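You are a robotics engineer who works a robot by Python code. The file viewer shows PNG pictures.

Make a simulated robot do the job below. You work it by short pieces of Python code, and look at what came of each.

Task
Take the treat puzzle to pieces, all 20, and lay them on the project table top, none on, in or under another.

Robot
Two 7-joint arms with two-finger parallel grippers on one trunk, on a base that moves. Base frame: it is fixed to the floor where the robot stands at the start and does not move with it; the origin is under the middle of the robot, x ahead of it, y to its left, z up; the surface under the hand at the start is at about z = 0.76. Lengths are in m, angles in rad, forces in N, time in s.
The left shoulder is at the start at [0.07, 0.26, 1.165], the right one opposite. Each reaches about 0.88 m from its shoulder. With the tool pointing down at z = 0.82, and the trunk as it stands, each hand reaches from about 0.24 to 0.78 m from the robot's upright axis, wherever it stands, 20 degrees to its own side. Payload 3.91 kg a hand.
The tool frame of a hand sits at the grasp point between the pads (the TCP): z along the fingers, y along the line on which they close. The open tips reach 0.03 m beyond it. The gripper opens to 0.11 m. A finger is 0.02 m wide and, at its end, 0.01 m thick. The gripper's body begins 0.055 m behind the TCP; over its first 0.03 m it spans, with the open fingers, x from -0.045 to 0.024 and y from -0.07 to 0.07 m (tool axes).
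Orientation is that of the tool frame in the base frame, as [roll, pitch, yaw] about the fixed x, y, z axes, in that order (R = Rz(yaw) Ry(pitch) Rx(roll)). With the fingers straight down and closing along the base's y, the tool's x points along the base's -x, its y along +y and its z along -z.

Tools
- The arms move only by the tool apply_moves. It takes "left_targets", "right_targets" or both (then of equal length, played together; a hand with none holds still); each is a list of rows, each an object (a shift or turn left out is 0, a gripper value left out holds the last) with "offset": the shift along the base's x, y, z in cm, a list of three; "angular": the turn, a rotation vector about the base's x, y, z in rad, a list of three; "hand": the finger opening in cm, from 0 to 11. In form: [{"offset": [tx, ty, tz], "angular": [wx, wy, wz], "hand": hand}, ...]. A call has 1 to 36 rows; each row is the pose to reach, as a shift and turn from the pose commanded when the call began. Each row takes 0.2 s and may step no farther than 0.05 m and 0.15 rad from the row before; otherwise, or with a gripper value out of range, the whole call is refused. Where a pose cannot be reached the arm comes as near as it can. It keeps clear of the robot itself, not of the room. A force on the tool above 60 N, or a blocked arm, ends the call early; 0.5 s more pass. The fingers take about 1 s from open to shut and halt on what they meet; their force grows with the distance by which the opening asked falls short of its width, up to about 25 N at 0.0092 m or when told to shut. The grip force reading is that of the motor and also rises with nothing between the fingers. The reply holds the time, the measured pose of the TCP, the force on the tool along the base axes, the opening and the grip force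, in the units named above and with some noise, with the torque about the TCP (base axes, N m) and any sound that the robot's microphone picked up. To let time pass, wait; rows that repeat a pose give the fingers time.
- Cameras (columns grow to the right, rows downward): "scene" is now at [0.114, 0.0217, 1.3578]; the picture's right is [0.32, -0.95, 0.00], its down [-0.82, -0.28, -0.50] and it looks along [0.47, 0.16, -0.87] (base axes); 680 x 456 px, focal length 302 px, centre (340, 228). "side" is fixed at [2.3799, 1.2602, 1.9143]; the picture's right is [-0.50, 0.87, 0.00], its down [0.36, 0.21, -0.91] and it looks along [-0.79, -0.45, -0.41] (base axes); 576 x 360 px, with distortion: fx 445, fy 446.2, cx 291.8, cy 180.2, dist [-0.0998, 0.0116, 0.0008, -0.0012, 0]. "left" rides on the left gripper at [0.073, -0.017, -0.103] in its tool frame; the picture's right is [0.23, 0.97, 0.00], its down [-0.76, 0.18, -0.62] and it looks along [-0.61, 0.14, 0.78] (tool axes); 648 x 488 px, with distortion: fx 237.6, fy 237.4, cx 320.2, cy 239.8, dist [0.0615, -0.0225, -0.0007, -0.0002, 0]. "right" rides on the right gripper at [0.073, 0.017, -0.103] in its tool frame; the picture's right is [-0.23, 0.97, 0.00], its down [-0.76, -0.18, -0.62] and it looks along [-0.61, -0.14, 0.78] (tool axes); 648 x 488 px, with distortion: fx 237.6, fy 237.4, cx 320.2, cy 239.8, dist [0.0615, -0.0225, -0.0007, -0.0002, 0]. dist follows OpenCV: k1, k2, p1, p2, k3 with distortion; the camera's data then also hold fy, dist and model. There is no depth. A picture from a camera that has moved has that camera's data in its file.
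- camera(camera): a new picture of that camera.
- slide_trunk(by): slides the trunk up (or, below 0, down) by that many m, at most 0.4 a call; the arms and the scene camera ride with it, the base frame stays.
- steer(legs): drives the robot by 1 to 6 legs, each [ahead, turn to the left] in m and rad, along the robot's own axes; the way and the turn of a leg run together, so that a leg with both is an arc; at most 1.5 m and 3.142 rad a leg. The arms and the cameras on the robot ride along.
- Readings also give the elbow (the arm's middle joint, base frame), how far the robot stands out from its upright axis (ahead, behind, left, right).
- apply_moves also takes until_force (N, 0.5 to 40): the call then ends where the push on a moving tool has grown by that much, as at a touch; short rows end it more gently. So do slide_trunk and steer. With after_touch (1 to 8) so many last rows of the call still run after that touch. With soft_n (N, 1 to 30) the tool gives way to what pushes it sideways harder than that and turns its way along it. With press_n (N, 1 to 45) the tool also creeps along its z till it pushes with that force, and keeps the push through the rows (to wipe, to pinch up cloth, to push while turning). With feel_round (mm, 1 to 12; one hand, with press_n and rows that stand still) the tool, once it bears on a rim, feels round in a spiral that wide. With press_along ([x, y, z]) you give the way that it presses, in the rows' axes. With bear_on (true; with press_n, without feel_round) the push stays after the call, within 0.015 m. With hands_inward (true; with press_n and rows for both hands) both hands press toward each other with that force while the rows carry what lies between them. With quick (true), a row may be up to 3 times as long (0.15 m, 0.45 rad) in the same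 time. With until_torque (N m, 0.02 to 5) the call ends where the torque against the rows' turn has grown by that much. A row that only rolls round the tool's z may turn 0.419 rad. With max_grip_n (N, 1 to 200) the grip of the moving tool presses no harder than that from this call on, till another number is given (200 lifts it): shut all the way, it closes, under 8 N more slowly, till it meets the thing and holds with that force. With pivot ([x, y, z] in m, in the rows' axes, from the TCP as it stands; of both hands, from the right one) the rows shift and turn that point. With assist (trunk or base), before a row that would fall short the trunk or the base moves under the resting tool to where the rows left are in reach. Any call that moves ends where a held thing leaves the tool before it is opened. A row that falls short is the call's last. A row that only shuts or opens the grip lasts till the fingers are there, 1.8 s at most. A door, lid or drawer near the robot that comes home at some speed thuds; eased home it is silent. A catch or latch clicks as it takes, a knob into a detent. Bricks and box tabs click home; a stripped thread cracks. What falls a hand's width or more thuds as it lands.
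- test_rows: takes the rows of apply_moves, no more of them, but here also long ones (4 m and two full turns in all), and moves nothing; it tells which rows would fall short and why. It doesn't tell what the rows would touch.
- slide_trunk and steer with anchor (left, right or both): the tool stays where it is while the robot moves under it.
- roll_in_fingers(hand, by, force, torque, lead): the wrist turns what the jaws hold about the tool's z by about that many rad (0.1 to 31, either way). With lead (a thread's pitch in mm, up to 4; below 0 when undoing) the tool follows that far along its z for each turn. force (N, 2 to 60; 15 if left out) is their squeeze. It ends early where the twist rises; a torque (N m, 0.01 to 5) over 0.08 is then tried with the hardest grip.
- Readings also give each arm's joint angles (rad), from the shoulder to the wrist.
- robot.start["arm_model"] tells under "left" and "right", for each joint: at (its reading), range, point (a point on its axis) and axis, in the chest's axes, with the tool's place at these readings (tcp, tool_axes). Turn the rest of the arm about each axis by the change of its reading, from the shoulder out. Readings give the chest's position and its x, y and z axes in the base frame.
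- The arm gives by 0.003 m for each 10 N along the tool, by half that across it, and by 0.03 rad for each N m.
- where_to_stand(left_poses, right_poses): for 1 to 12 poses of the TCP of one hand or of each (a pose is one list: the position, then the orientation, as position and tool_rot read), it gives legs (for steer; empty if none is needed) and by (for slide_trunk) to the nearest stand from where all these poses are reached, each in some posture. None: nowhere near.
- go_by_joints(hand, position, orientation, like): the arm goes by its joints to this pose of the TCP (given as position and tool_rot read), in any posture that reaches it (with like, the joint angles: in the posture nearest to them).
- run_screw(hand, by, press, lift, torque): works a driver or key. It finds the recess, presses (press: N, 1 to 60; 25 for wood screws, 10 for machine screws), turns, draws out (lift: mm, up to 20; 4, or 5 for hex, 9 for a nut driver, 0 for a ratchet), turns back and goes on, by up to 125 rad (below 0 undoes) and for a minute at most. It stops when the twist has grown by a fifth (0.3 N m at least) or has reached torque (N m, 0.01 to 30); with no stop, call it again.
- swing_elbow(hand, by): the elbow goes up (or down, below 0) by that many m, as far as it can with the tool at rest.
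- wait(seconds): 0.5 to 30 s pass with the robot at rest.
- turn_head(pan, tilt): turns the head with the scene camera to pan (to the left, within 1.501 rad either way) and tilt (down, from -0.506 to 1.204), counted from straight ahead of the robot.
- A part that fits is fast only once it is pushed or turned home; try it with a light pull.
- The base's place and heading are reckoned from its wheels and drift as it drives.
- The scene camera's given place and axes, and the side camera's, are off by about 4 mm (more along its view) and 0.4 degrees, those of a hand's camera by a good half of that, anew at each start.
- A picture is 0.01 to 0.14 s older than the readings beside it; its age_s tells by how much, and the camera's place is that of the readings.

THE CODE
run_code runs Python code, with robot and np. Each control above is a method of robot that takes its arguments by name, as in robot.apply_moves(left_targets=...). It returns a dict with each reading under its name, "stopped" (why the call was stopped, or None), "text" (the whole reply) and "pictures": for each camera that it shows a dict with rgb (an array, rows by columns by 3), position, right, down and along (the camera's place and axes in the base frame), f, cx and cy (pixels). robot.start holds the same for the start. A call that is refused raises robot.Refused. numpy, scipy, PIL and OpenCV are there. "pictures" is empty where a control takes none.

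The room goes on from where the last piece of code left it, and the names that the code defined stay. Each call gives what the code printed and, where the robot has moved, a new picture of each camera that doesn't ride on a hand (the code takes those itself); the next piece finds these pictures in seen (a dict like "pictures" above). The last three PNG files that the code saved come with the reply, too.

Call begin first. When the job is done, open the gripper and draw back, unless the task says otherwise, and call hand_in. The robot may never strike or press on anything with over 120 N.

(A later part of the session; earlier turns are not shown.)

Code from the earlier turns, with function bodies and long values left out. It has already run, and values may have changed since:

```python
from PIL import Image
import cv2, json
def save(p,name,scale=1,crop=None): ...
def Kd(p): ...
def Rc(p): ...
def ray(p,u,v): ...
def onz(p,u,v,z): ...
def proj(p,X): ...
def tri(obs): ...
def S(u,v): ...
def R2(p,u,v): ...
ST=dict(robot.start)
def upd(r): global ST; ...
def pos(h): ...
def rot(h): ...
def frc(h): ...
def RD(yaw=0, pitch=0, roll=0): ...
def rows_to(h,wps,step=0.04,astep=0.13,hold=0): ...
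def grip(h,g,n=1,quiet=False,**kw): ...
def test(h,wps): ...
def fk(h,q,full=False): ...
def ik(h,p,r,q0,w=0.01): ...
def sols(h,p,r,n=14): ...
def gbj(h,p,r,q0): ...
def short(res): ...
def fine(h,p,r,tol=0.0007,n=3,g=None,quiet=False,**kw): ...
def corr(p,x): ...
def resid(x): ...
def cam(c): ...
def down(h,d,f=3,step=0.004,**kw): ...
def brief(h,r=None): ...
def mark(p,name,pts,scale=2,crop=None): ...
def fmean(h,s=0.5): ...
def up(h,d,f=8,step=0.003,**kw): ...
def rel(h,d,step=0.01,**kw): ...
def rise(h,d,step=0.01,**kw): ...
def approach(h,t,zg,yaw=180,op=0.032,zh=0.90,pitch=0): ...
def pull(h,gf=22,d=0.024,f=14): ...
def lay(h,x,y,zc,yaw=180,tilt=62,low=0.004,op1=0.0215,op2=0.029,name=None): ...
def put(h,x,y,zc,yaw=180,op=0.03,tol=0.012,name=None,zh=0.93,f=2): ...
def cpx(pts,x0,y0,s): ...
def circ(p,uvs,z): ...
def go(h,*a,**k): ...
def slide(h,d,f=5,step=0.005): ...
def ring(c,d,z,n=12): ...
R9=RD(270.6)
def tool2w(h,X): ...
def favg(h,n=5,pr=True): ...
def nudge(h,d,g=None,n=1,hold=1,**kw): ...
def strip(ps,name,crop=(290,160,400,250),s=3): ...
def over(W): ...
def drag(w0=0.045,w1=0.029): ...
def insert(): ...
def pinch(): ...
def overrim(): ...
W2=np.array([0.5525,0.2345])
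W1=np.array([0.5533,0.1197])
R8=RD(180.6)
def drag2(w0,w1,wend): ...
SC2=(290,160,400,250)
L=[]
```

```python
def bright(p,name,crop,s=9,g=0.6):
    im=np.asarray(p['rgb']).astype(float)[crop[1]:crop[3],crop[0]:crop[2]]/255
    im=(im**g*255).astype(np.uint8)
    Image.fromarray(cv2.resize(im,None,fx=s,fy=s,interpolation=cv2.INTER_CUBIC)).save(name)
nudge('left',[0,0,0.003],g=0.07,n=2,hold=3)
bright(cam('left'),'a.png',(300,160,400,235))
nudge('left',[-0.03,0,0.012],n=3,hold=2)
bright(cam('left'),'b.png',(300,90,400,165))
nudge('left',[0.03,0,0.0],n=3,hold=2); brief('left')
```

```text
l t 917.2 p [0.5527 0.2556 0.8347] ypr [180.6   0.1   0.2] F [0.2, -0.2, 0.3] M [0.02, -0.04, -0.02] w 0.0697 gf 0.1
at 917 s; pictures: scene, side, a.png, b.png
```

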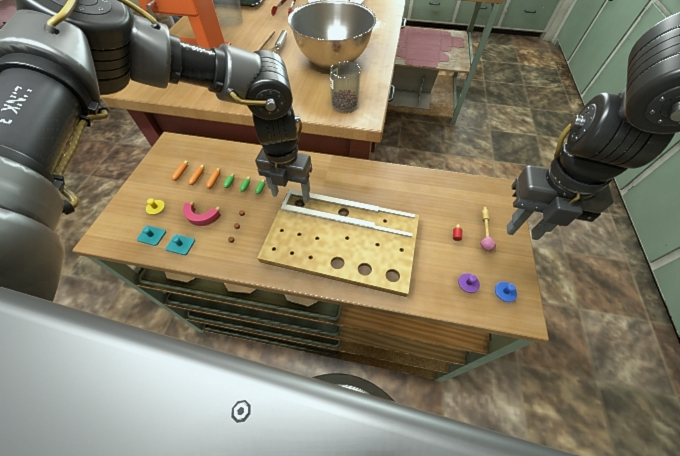

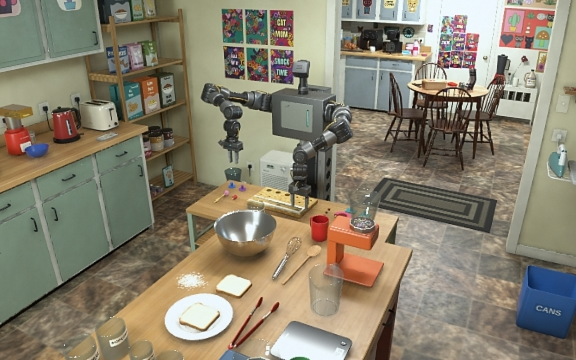

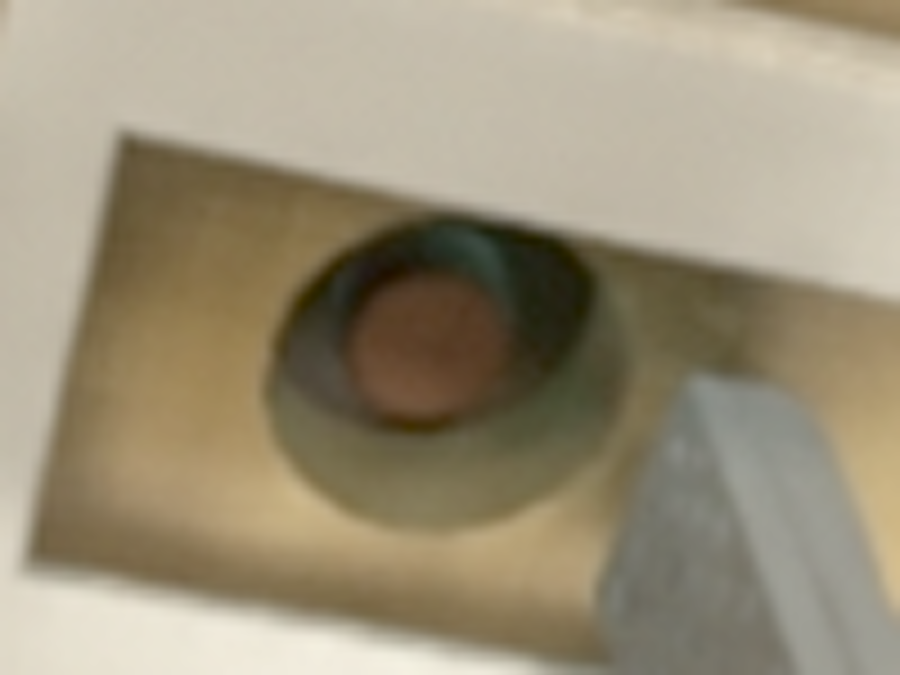

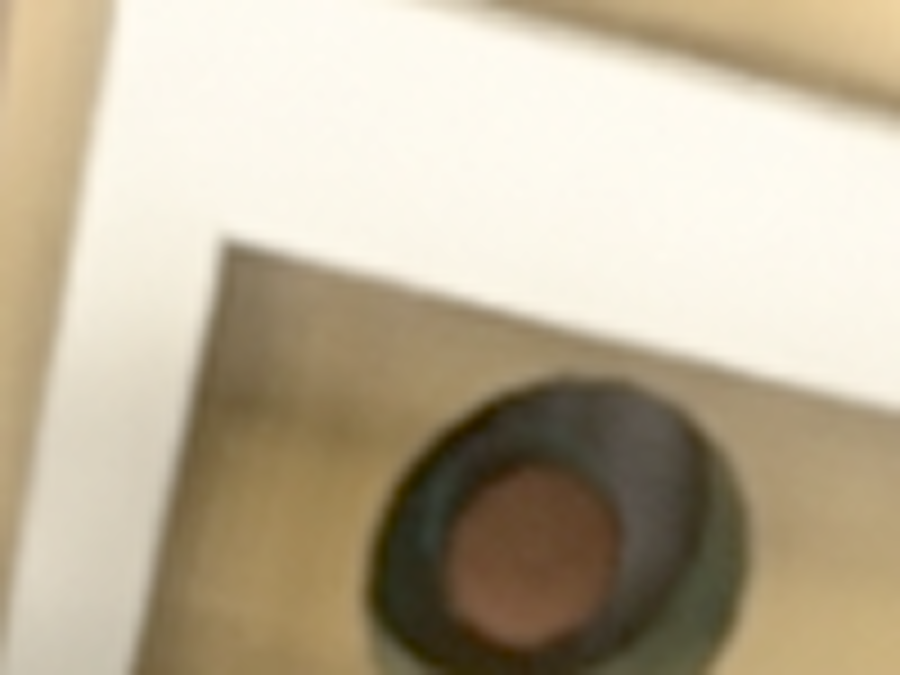

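```python
fine('left',[W2[0]-0.001,0.2628,0.826],R8,n=2,g=0.0525)
L=drag2(0.0525,0.037,0.06)[2:]; L+=drag2(0.050,0.035,0.06)[2:]
nudge('left',[0,0.2560-pos('left')[1],0],g=0.046,n=3,hold=3); brief('left'); L.append(cam('left'))
res=down('left',pos('left')[2]-0.796,2,0.001); L.append(cam('left'))
if pos('left')[2]<0.803:
    grip('left',0.0,n=2,max_grip_n=3,quiet=True); f,m=favg('left',2)
    if abs(f[1])>1.5: nudge('left',[0,f[1]*0.0002,0]); favg('left',2)
    L.append(cam('left'))
    for i in range(3):
        nudge('left',[0,0,0.0036],n=4,hold=1); brief('left'); L.append(cam('left'))
strip(L,'a.png',SC2)
```

```text
l t 920.6 p [0.5523 0.2618 0.8268] ypr [180.6   0.3  -0.1] F [-0.1, -0.4, 0.5] M [0.02, 0.0, 0.01] w 0.0511 gf 0.0 
l t 925.6 p [0.5513 0.2613 0.809 ] ypr [180.6   0.3  -0.1] F [0.3, 0.1, 1.1] M [0.0, -0.02, 0.01] w 0.0525 gf 0.0 STOP: stopped in row 19 (left hand): the force on the tool changed by as much as was asked; the commanded pose now l
l t 927.9 p [0.5532 0.2615 0.8104] ypr [180.5   0.    0.1] F [0.8, -0.3, 0.6] M [-0.04, 0.02, 0.0] w 0.0376 gf 0.0 
l t 933.5 p [0.5519 0.2613 0.8103] ypr [180.5   0.    0.1] F [0.0, 0.3, 0.2] M [-0.01, 0.03, -0.01] w 0.0497 gf 0.0 STOP: stopped in row 9 (left hand): the force on the tool changed by as much as was asked; the commanded pose now li
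l t 935.8 p [0.5512 0.263  0.8096] ypr [180.5  -0.1  -0.1] F [1.5, -0.5, 1.8] M [-0.07, -0.01, 0.04] w 0.0353 gf 0.2 
l t 939.7 p [0.5535 0.2554 0.8146] ypr [180.6   0.1   0.1] F [-0.9, 0.2, 0.0] M [0.05, -0.03, -0.01] w 0.0473 gf 0.1 
l t 940.9 p [0.5515 0.2536 0.8142] ypr [180.6   0.    0.1] F [-0.4, -0.2, 0.0] M [-0.04, -0.01, 0.03] w 0.0461 gf 0.0 STOP: stopped in row 4 (left hand): the force on the tool changed by as much as was asked; the commanded pose now li
at 941 s; pictures: scene, side, a.png
```

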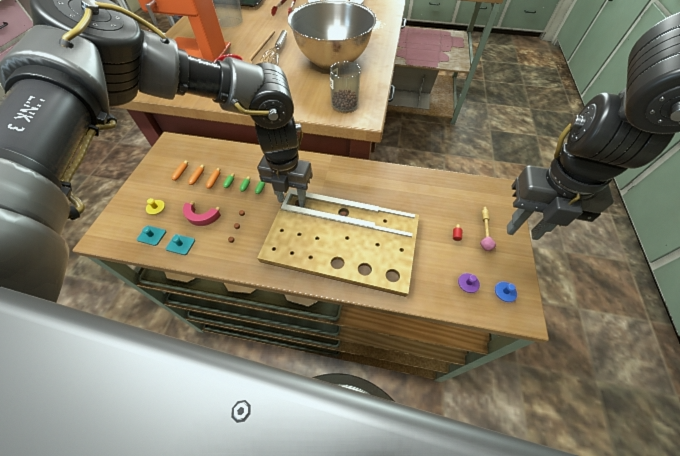

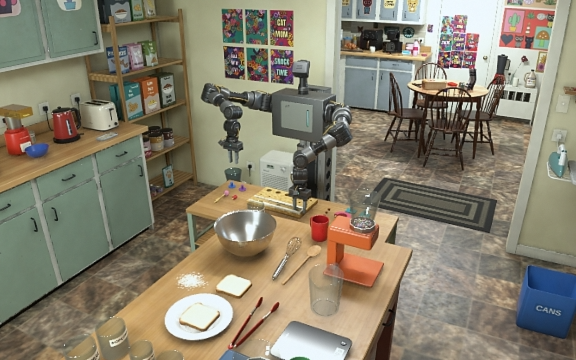

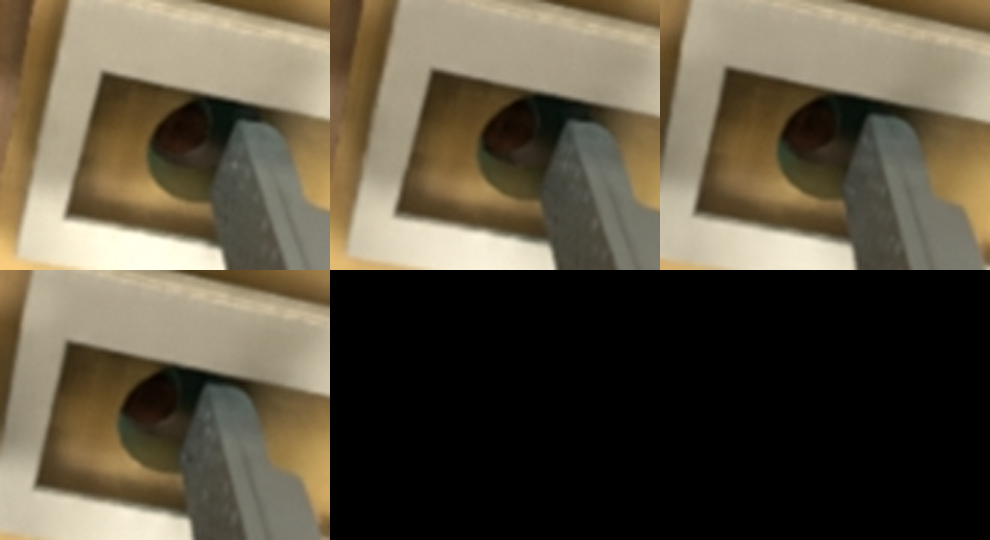

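```python
nudge('left',[0,0,0.0015]); nudge('left',[0.0007,0.0017,0],hold=2); brief('left'); L=[cam('left')]
res=down('left',pos('left')[2]-0.796,2,0.001); L.append(cam('left'))
if pos('left')[2]<0.803:
    grip('left',0.0,n=2,max_grip_n=3,quiet=True); f,m=favg('left',2)
    if abs(f[1])>1.5: nudge('left',[0,f[1]*0.0002,0]); favg('left',2)
    L.append(cam('left'))
    for i in range(3):
        nudge('left',[0,0,0.0036],n=4,hold=1); brief('left'); L.append(cam('left'))
strip(L,'a.png',SC2)
```

```text
l t 942.2 p [0.5527 0.2567 0.8166] ypr [180.6   0.    0.1] F [-0.1, 0.0, -0.9] M [0.01, -0.02, -0.03] w 0.0461 gf 0.0 
l t 945.4 p [0.5522 0.2571 0.8046] ypr [180.6   0.    0.1] F [0.9, -0.3, 0.5] M [-0.01, 0.03, 0.02] w 0.0462 gf 0.3 STOP: stopped in row 13 (left hand): the force on the tool changed by as much as was asked; the commanded pose now l
at 945 s; pictures: scene, side, a.png
```

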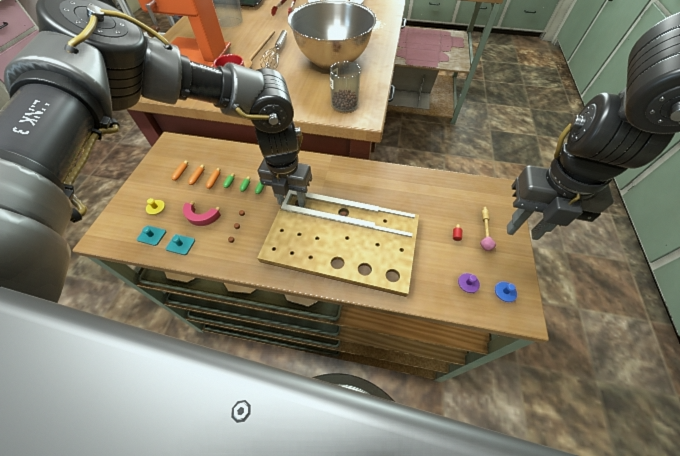

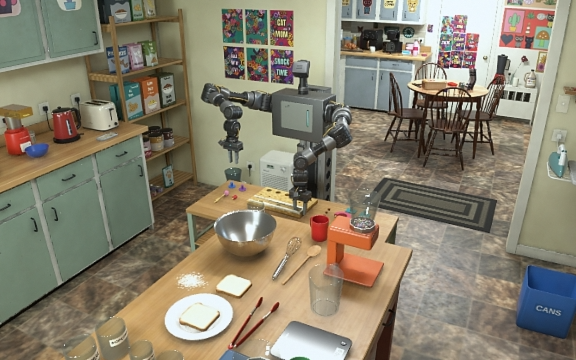

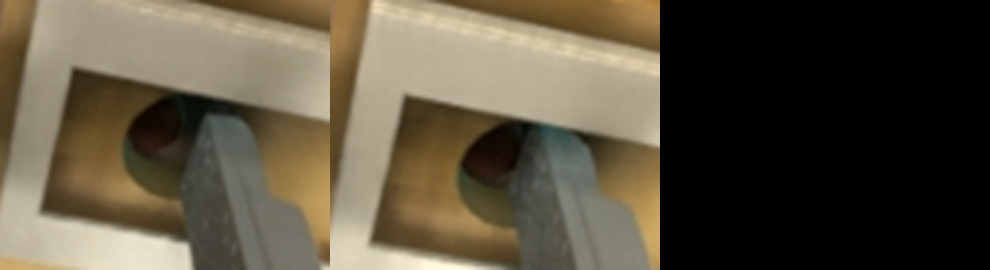

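```python
nudge('left',[0,-0.0004,0],hold=1)
res=down('left',pos('left')[2]-0.796,2.5,0.001); L=[cam('left')]
if pos('left')[2]<0.802:
    grip('left',0.0,n=2,max_grip_n=3,quiet=True); f,m=favg('left',2)
    if abs(f[1])>1.5: nudge('left',[0,f[1]*0.0002,0]); favg('left',2)
    L.append(cam('left'))
    for i in range(3):
        nudge('left',[0,0,0.0036],n=4,hold=1); brief('left'); L.append(cam('left'))
strip(L,'a.png',SC2)
```

```text
l t 947.9 p [0.5527 0.2552 0.7998] ypr [180.6   0.    0.1] F [-0.6, -0.5, 0.3] M [0.01, 0.02, 0.01] w 0.0462 gf 0.1 STOP: stopped in row 8 (left hand): the force on the tool changed by as much as was asked; the commanded pose now li
  avg F [-0.3   2.75  0.6 ] M [ 0.05   0.05  -0.025] p [0.5527 0.2557 0.7998] w 0.0442 gf 2.7
  avg F [-0.55 -2.75 -1.25] M [-0.065 -0.005 -0.015] p [0.5541 0.2558 0.8003] w 0.0441 gf 2.0
l t 957.8 p [0.5542 0.2563 0.802 ] ypr [180.5   0.1   0.5] F [-0.1, -2.8, -2.2] M [-0.08, -0.04, 0.01] w 0.0441 gf 2.3 
l t 959.3 p [0.5531 0.2564 0.8072] ypr [180.5   0.1   0.5] F [-0.3, -3.6, -2.0] M [-0.04, 0.01, 0.02] w 0.0441 gf 2.6 
l t 960.9 p [0.5527 0.2566 0.8111] ypr [180.5  -0.1   0.5] F [0.0, -3.5, -1.1] M [-0.07, 0.03, -0.03] w 0.0445 gf 4.1
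at 961 s; pictures: scene, side, a.png
```

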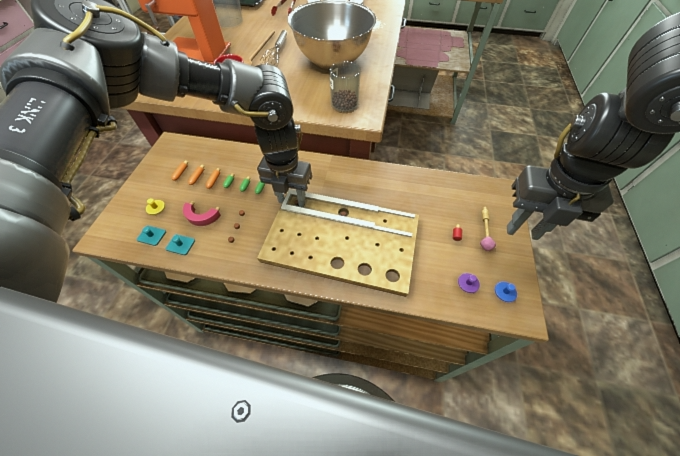

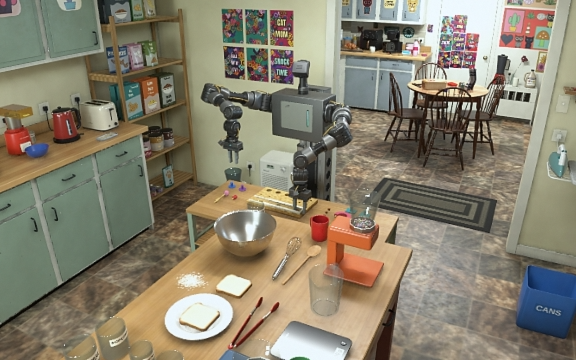

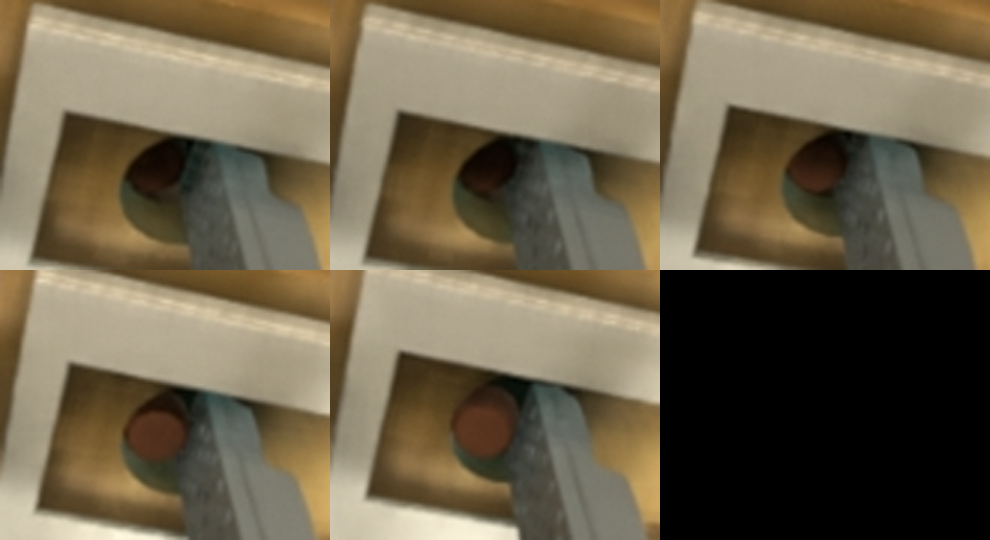

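```python
def climb(n,wstop,dz=0.0008,zmax=0.826):
    L=[]
    for i in range(n):
        fy=frc('left')[1]
        dy=0.0006 if fy>-1.5 else (0.0002 if fy>-4 else 0)
        nudge('left',[0,dy,dz if fy<0.5 else 0.0002],hold=2); brief('left'); L.append(cam('left'))
        if ST['left_grip_width']<wstop or pos('left')[2]>zmax: break
    return L
L=climb(9,0.028)
strip(L,'a.png',SC2)
```

```text
l t 963.8 p [0.5519 0.2571 0.8119] ypr [180.4   0.1   0.5] F [0.8, -3.8, -0.4] M [-0.11, -0.02, -0.01] w 0.0443 gf 3.2 
l t 964.7 p [0.5518 0.2565 0.8133] ypr [180.5   0.1   0.5] F [0.9, -4.3, -0.5] M [-0.16, -0.05, -0.04] w 0.0442 gf 3.0 
l t 965.7 p [0.5518 0.2565 0.8135] ypr [180.5   0.1   0.5] F [0.6, -5.5, -0.3] M [-0.13, -0.01, 0.03] w 0.0442 gf 3.0 
l t 966.7 p [0.5534 0.2559 0.8139] ypr [180.5   0.1   0.5] F [-0.2, -3.2, 0.9] M [-0.1, -0.02, -0.03] w 0.0438 gf 2.5 
l t 968.2 p [0.5527 0.2541 0.8153] ypr [180.4  -0.1   0.5] F [0.8, -4.7, 0.9] M [-0.16, 0.04, 0.03] w 0.0398 gf 2.5 
l t 969.1 p [0.5524 0.2545 0.8153] ypr [180.5  -0.1   0.5] F [0.4, -5.1, 0.4] M [-0.18, -0.01, 0.01] w 0.0397 gf 2.6 
l t 970.2 p [0.5528 0.2554 0.8172] ypr [180.5  -0.1   0.5] F [-0.1, -4.7, 0.7] M [-0.18, -0.02, -0.01] w 0.0397 gf 2.2 
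l t 971.1 p [0.5523 0.2553 0.8173] ypr [180.5  -0.1   0.5] F [0.2, -4.5, 0.3] M [-0.19, -0.02, 0.0] w 0.0396 gf 2.1 
l t 972.1 p [0.551  0.2559 0.8185] ypr [180.5  -0.1   0.5] F [0.2, -6.0, 1.7] M [-0.16, -0.01, 0.02] w 0.0393 gf 2.6
at 972 s; pictures: scene, side, a.png
```

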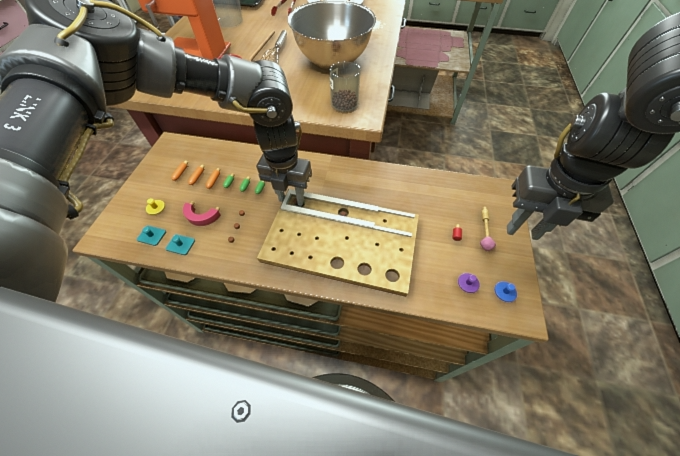

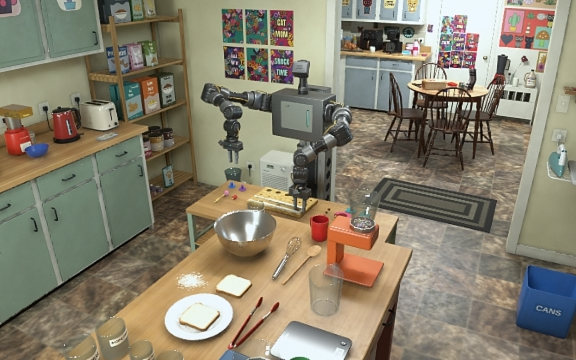

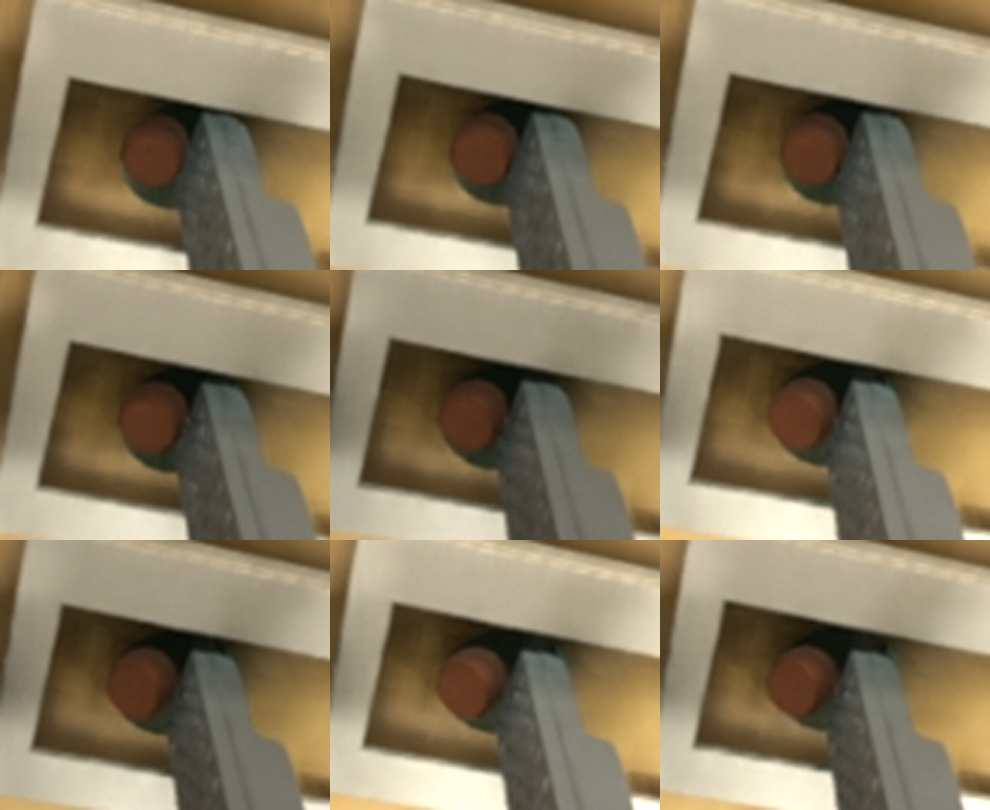

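```python
def climb(n,wstop,dz=0.0007,zmax=0.826):
    L=[]
    for i in range(n):
        fy=frc('left')[1]
        dy=0.0009 if fy>-1.5 else (0.0005 if fy>-5.5 else 0.0002)
        nudge('left',[0,dy,dz if fy<-1.5 else 0.0001],hold=2); brief('left'); L.append(cam('left'))
        if ST['left_grip_width']<wstop or pos('left')[2]>zmax: break
    return L
L=climb(6,0.028)
strip(L,'a.png',SC2)
```

```text
l t 975.1 p [0.5528 0.258  0.82  ] ypr [180.5  -0.1   0.5] F [0.4, -2.6, 1.4] M [-0.16, 0.02, 0.01] w 0.0393 gf 1.6 
l t 976.3 p [0.5528 0.2566 0.8205] ypr [180.5  -0.1   0.5] F [0.1, -3.6, 2.5] M [-0.18, -0.01, -0.01] w 0.0396 gf 2.1 
l t 977.2 p [0.5528 0.2566 0.8206] ypr [180.5  -0.1   0.5] F [-0.2, -3.4, 2.5] M [-0.16, 0.0, -0.04] w 0.0396 gf 1.8 
l t 978.8 p [0.5528 0.2571 0.8231] ypr [180.4  -0.2   0.7] F [0.5, -4.9, 5.0] M [-0.27, 0.0, 0.0] w 0.0338 gf 2.4 
l t 979.7 p [0.5539 0.2575 0.8241] ypr [180.5  -0.2   0.7] F [0.5, -4.3, 4.7] M [-0.2, 0.0, 0.02] w 0.0337 gf 2.1 
l t 980.6 p [0.5531 0.2586 0.8255] ypr [180.5  -0.2   0.7] F [-0.7, -3.0, 5.4] M [-0.26, -0.02, 0.0] w 0.0335 gf 2.0
at 981 s; pictures: scene, side, a.png
```

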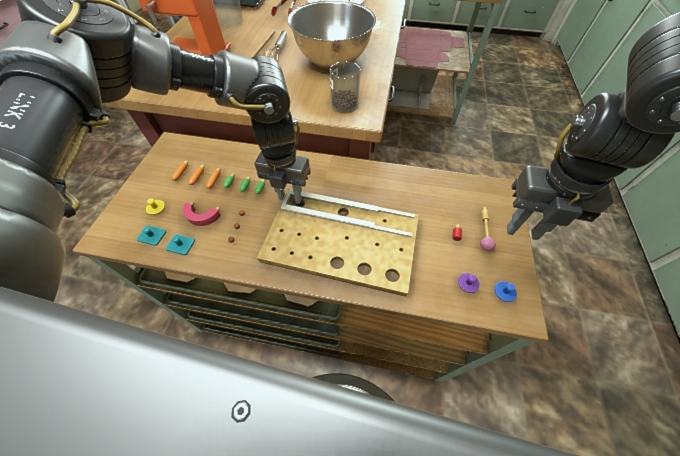

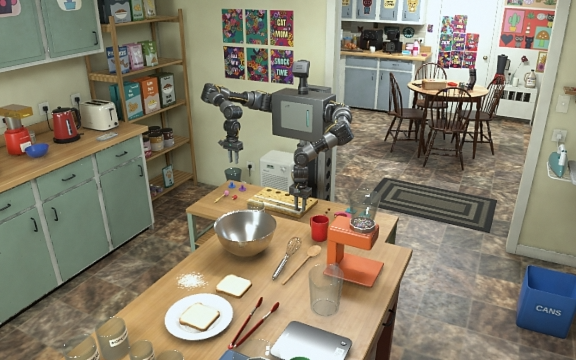

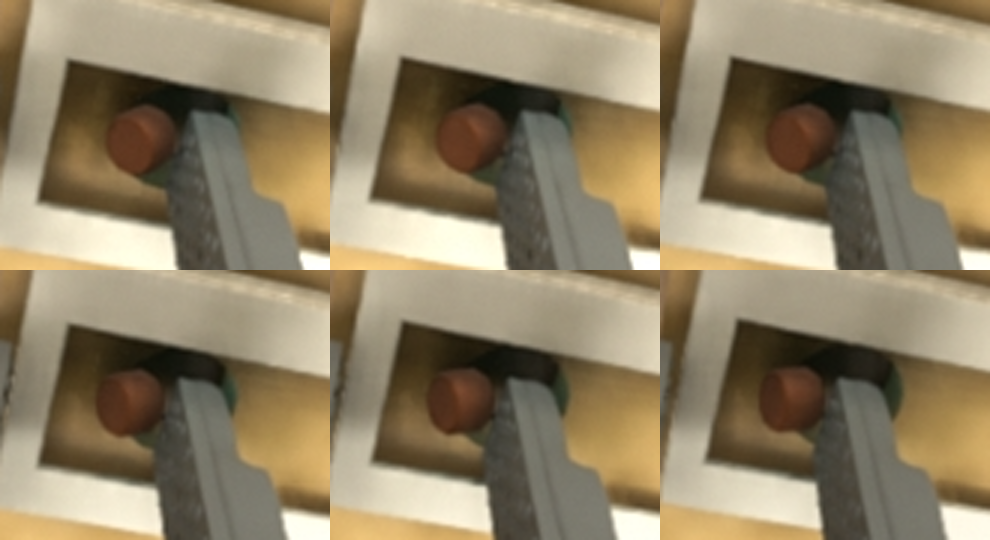

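```python
L=climb(6,0.024,dz=0.0006,zmax=0.830)
upd(robot.wait(seconds=1.0)); brief('left'); L.append(cam('left'))
strip(L,'a.png',(280,160,390,250))
```

```text
l t 983.6 p [0.5532 0.2587 0.8255] ypr [180.5  -0.2   0.7] F [-0.6, -3.4, 6.0] M [-0.24, -0.01, -0.02] w 0.0335 gf 2.4 
l t 985.5 p [0.5528 0.2624 0.824 ] ypr [180.6   0.3  -0.2] F [1.3, 1.8, 0.8] M [0.05, 0.02, -0.02] w 0.0201 gf 0.9 
l t 986.8 p [0.5527 0.2628 0.8239] ypr [180.5   0.2  -0.5] F [1.4, 5.0, 1.1] M [0.14, -0.02, -0.07] w 0.0188 gf 4.2
at 987 s; pictures: scene, side, a.png
```

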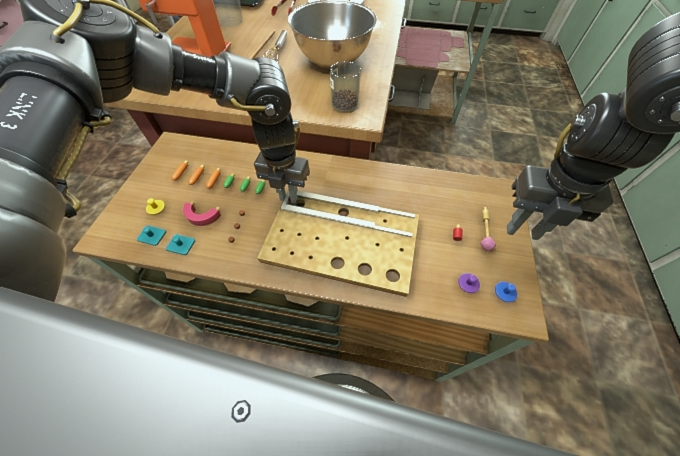

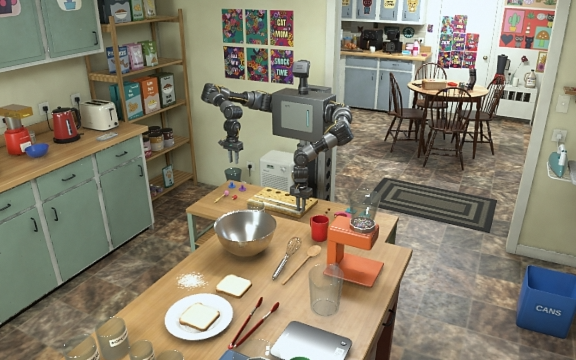

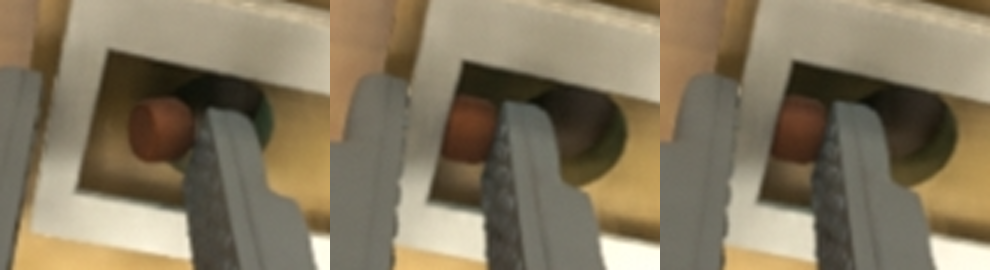

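```python
SC3=(265,160,375,250)
nudge('left',[0,0.0005,0],g=0.0245,hold=2); L=[cam('left')]
res=down('left',0.012,2.5,0.001); nudge('left',[0,0,0.0008]); L.append(cam('left'))
grip('left',0.0,n=2,max_grip_n=3,quiet=True); f,m=favg('left',2)
if abs(f[1])>1.5: nudge('left',[0,f[1]*0.00015,0]); favg('left',2)
L.append(cam('left'))
for i in range(3):
    nudge('left',[0,0,0.0028],n=3,hold=1); brief('left'); L.append(cam('left'))
strip(L,'a.png',SC3)
```

```text
l t 993.1 p [0.5519 0.2633 0.8143] ypr [180.5   0.3  -0.1] F [-0.4, 0.1, -0.6] M [-0.03, 0.0, -0.03] w 0.0245 gf 0.1 STOP: stopped in row 11 (left hand): the force on the tool changed by as much as was asked; the commanded pose now l
  avg F [1.2 2.7 0.2] M [ 0.045 -0.025 -0.025] p [0.552  0.2636 0.8165] w 0.0187 gf 3.0
  avg F [1.6  3.25 0.3 ] M [ 0.05  -0.015 -0.035] p [0.552  0.2636 0.8165] w 0.0187 gf 3.4
l t 1003.6 p [0.5533 0.2628 0.8173] ypr [180.4  -0.1  -0.4] F [0.1, 2.6, -2.3] M [0.05, 0.0, 0.0] w 0.0187 gf 3.5 
l t 1005.0 p [0.554  0.2636 0.8209] ypr [180.4   0.   -0.4] F [0.3, 2.6, -1.8] M [0.05, -0.08, -0.06] w 0.0187 gf 3.1 
l t 1006.5 p [0.553  0.2624 0.8252] ypr [180.4   0.   -0.4] F [0.0, 2.1, 0.0] M [0.06, 0.0, -0.06] w 0.0192 gf 3.6
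at 1007 s; pictures: scene, side, a.png
```

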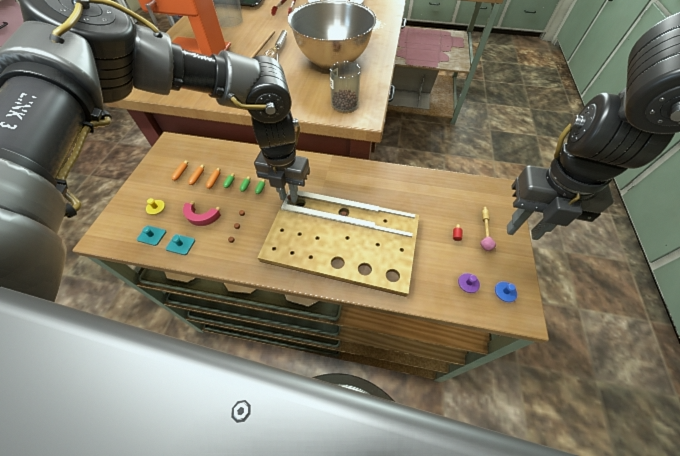

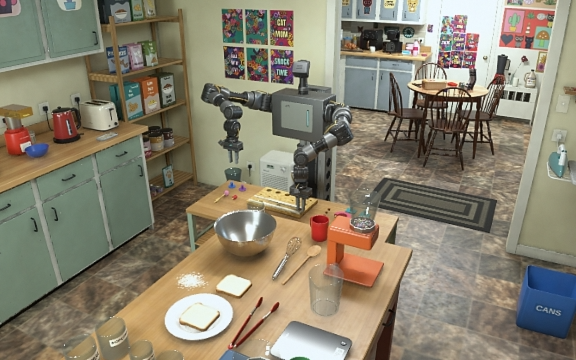

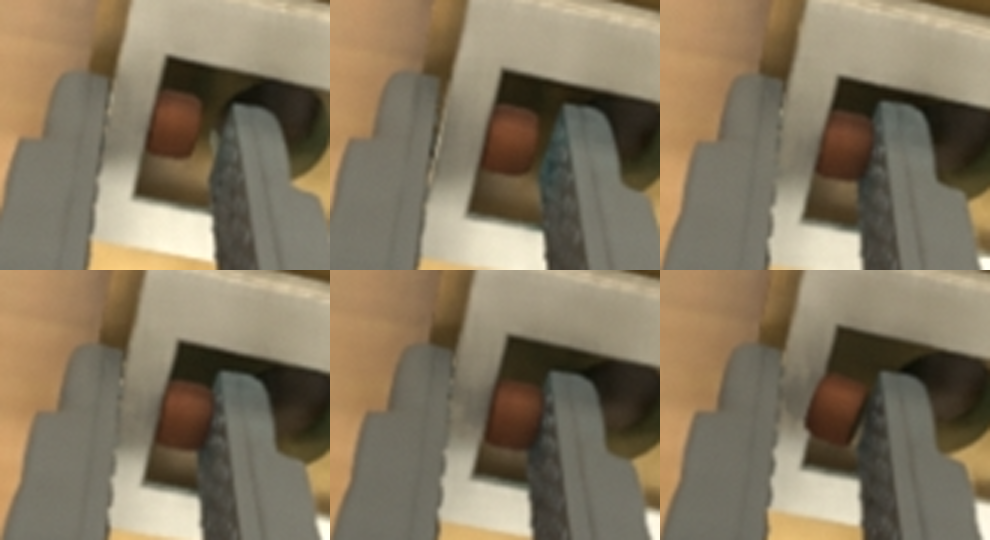

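```python
L=[]
for i in range(6):
    nudge('left',[0,0.0002,0.0006],hold=2); brief('left'); L.append(cam('left'))
    if ST['left_grip_width']<0.016: break
upd(robot.wait(seconds=1.0)); brief('left'); L.append(cam('left'))
strip(L,'a.png',SC3)
```

```text
l t 1009.4 p [0.5521 0.263  0.8247] ypr [180.4   0.   -0.4] F [0.5, 0.8, -0.2] M [0.06, -0.01, -0.04] w 0.0189 gf 3.1 
l t 1010.9 p [0.5527 0.2607 0.8263] ypr [180.8  -0.1   0.3] F [0.4, -5.6, 0.3] M [-0.13, 0.01, -0.02] w 0.0129 gf 2.1 
l t 1012.2 p [0.5527 0.2609 0.8264] ypr [180.9   0.    0.5] F [0.9, -5.4, 0.6] M [-0.17, 0.01, -0.01] w 0.0129 gf 2.4
at 1012 s; pictures: scene, side, a.png
```

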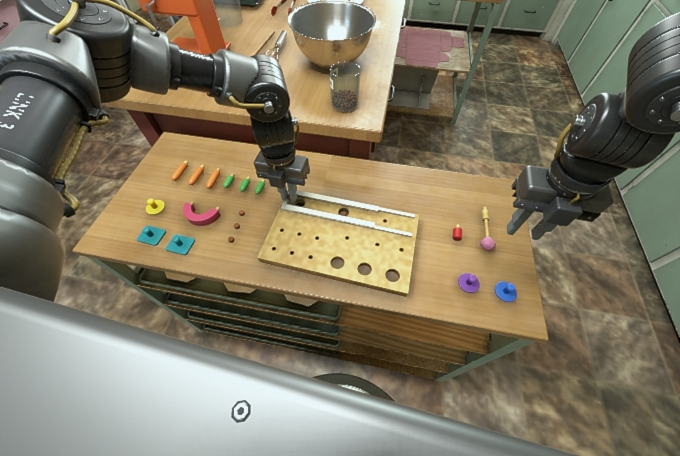

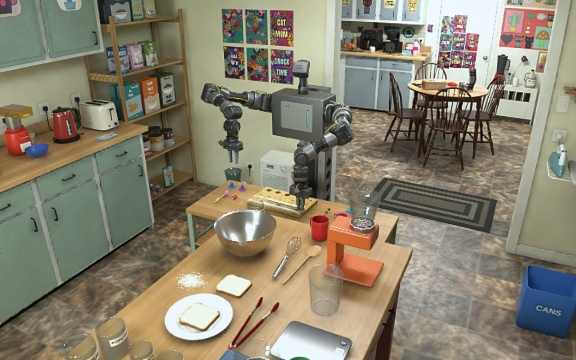

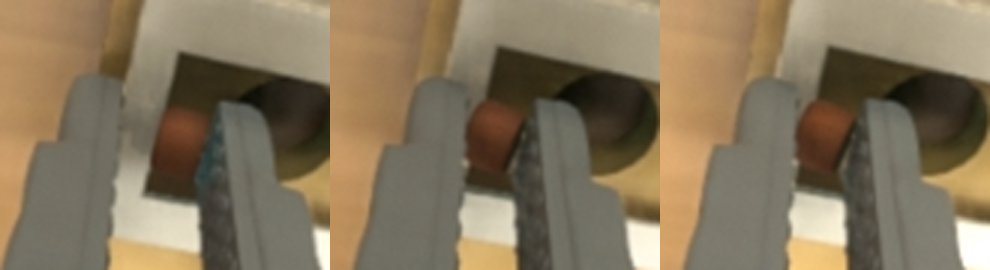

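```python
L=[]
for i in range(4):
    nudge('left',[0,-0.0008,0],hold=3); brief('left'); L.append(cam('left'))
    if frc('left')[1]>-1.5 and ST['left_grip_width']<0.0112: break
grip('left',0.0,n=2,max_grip_n=7); L.append(cam('left'))
strip(L,'a.png',SC3)
```

```text
l t 1015.3 p [0.5526 0.2607 0.8261] ypr [180.8  -0.1   0.3] F [0.0, -4.2, 1.0] M [-0.14, -0.05, 0.0] w 0.0128 gf 1.9 
l t 1017.2 p [0.5522 0.2613 0.8261] ypr [180.6   0.    0.1] F [-0.3, -0.5, -0.4] M [0.01, 0.03, -0.02] w 0.0094 gf 3.6 
l t 1017.9 p [0.5524 0.2611 0.8261] ypr [180.7   0.    0.1] F [-0.6, -0.2, 0.3] M [0.03, 0.04, -0.01] w 0.0093 gf 6.9
at 1018 s; pictures: scene, side, a.png
```

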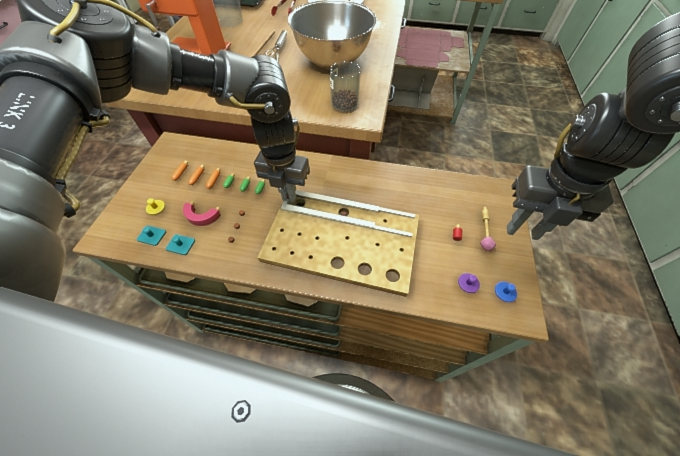

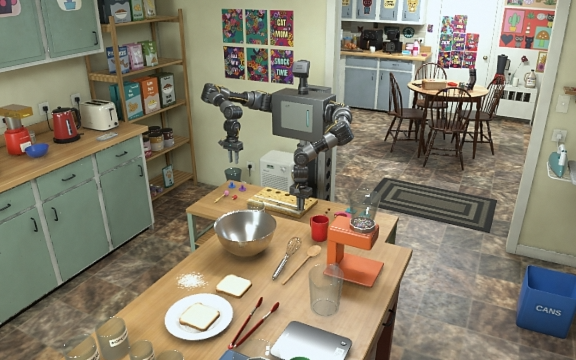

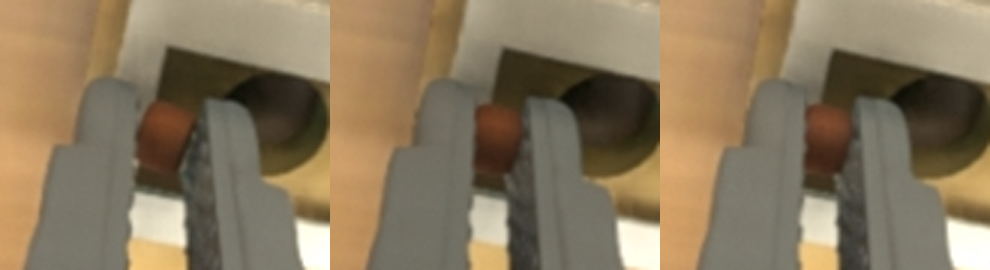

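```python
def put_edge(x,y,name):
    h='left'
    go(h,[x,y,0.88],R9,astep=0.12,hold=1,quiet=True)
    go(h,[x,y,0.812],R9,step=0.025,hold=1,quiet=True)
    assert ST['left_grip_width']>0.007
    res=down(h,0.026,2,0.002); assert res['stopped']
    grip(h,0.016,n=3,quiet=True); upd(robot.wait(seconds=0.5)); L=[cam(h)]
    nudge(h,[0,0,0.8015-pos(h)[2]],n=3); grip(h,0.045,n=3,quiet=True); L.append(cam(h))
    nudge(h,[0.0165,0,0],n=4); L.append(cam(h))
    nudge(h,[0.011,0,0],n=11); L.append(cam(h))
    nudge(h,[-0.004,0,0.015],n=4); L.append(cam(h))
    strip(L,name,(250,150,380,250))
rise('left',0.015,0.004); rise('left',0.04,0.02); brief('left')
put_edge(0.47,0.325,'a.png')
```

```text
l t 1019.9 p [0.5528 0.2625 0.8801] ypr [180.7   0.    0.1] F [-0.2, -0.1, 0.7] M [0.01, 0.0, -0.01] w 0.0093 gf 6.6 
l t 1027.5 p [0.4703 0.3263 0.7921] ypr [270.6   0.1   0. ] F [-0.1, 0.8, 0.9] M [0.04, 0.0, 0.0] w 0.0093 gf 6.8 STOP: stopped in row 13 (left hand): the force on the tool changed by as much as was asked; the commanded pose now l
at 1036 s; pictures: scene, side, a.png
```

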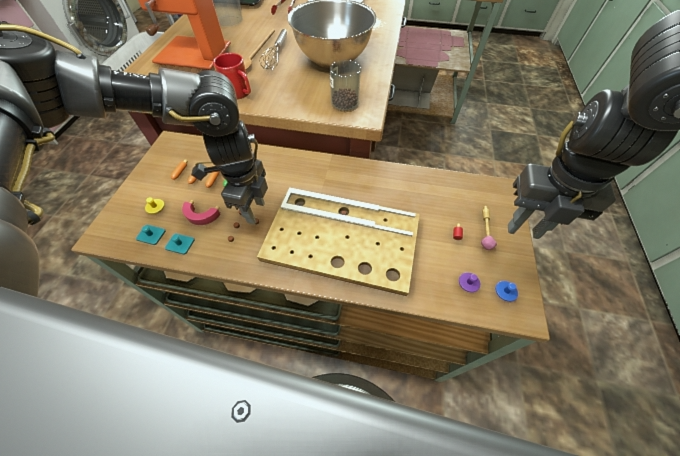

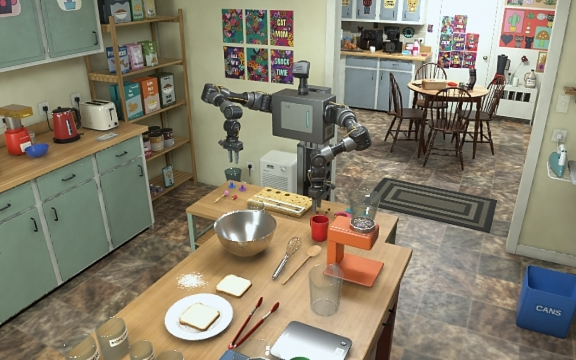

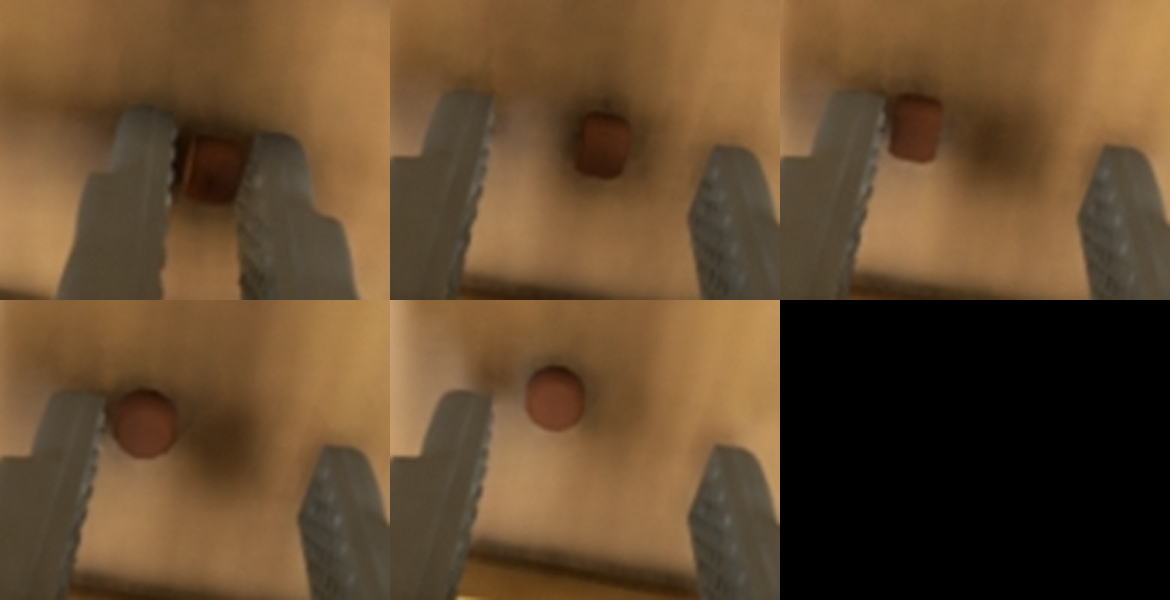

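```python
rise('left',0.06,0.02)
go('left',[0.5525,0.175,0.885],R8,0.108,astep=0.12,quiet=True)
fine('left',[0.5525,0.175,0.84],R8,n=1)
fine('left',[0.5525,0.175,0.822],R8,n=2)
p1=cam('left'); mark(p1,'a.png',ring(W2,0.028,0.784)+ring(W1,0.028,0.784),4,(190,130,470,280))
```

```text
l t 1041.8 p [0.5521 0.1745 0.8407] ypr [180.6   0.1   0.2] F [0.4, -0.2, 0.1] M [-0.02, 0.02, 0.04] w 0.1077 gf 0.1 
l t 1043.8 p [0.5527 0.1748 0.8218] ypr [180.6  -0.5   0.2] F [-0.4, 0.5, 0.6] M [0.02, 0.0, -0.02] w 0.1077 gf 0.2
at 1044 s; pictures: scene, side, a.png
```

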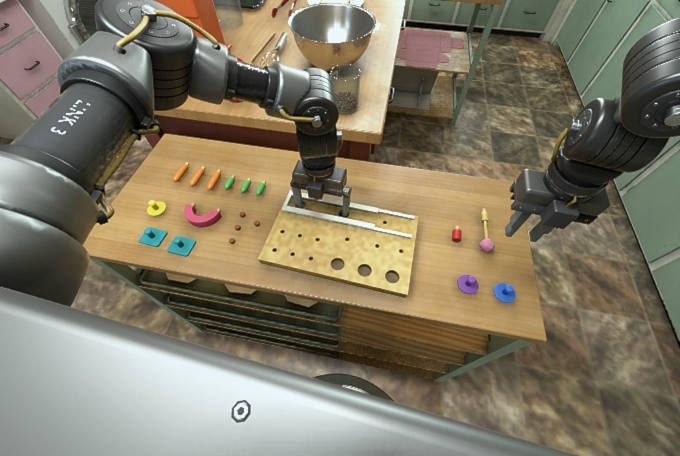

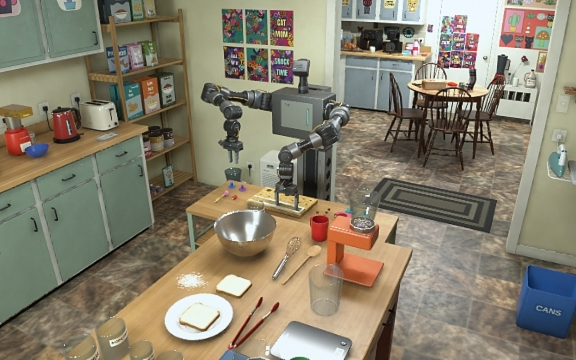

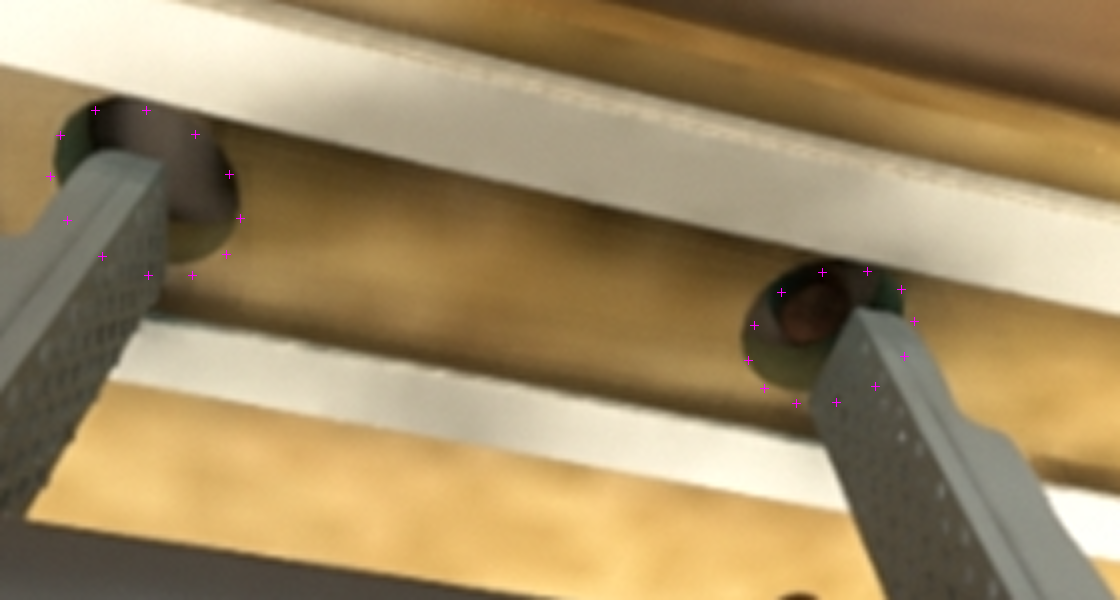

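```python
SC4=(340,170,450,260)
L=drag2(0.108,0.0935,0.11); L+=drag2(0.107,0.0925,0.11)
strip(L,'a.png',SC4)
bright(cam('left'),'b.png',(350,170,450,245))
```

```text
l t 1047.8 p [0.553  0.174  0.8096] ypr [180.6  -0.5   0.2] F [0.2, -0.1, 1.2] M [0.02, -0.01, 0.01] w 0.1077 gf 0.0 STOP: stopped in row 15 (left hand): the force on the tool changed by as much as was asked; the commanded pose now l
l t 1049.9 p [0.5527 0.1742 0.8096] ypr [180.6  -0.5   0.3] F [-0.3, 0.1, 0.7] M [-0.02, 0.02, -0.03] w 0.0936 gf 0.1 
l t 1054.5 p [0.5512 0.1739 0.8099] ypr [180.6  -0.5   0.4] F [0.1, 0.3, -0.3] M [-0.08, -0.03, -0.02] w 0.1066 gf 0.1 STOP: stopped in row 9 (left hand): the force on the tool changed by as much as was asked; the commanded pose now li
l t 1056.6 p [0.5508 0.1734 0.8099] ypr [180.6  -0.5   0.5] F [-0.3, 0.5, 0.2] M [-0.02, -0.01, -0.01] w 0.0927 gf 0.0
at 1059 s; pictures: scene, side, a.png, b.png
```

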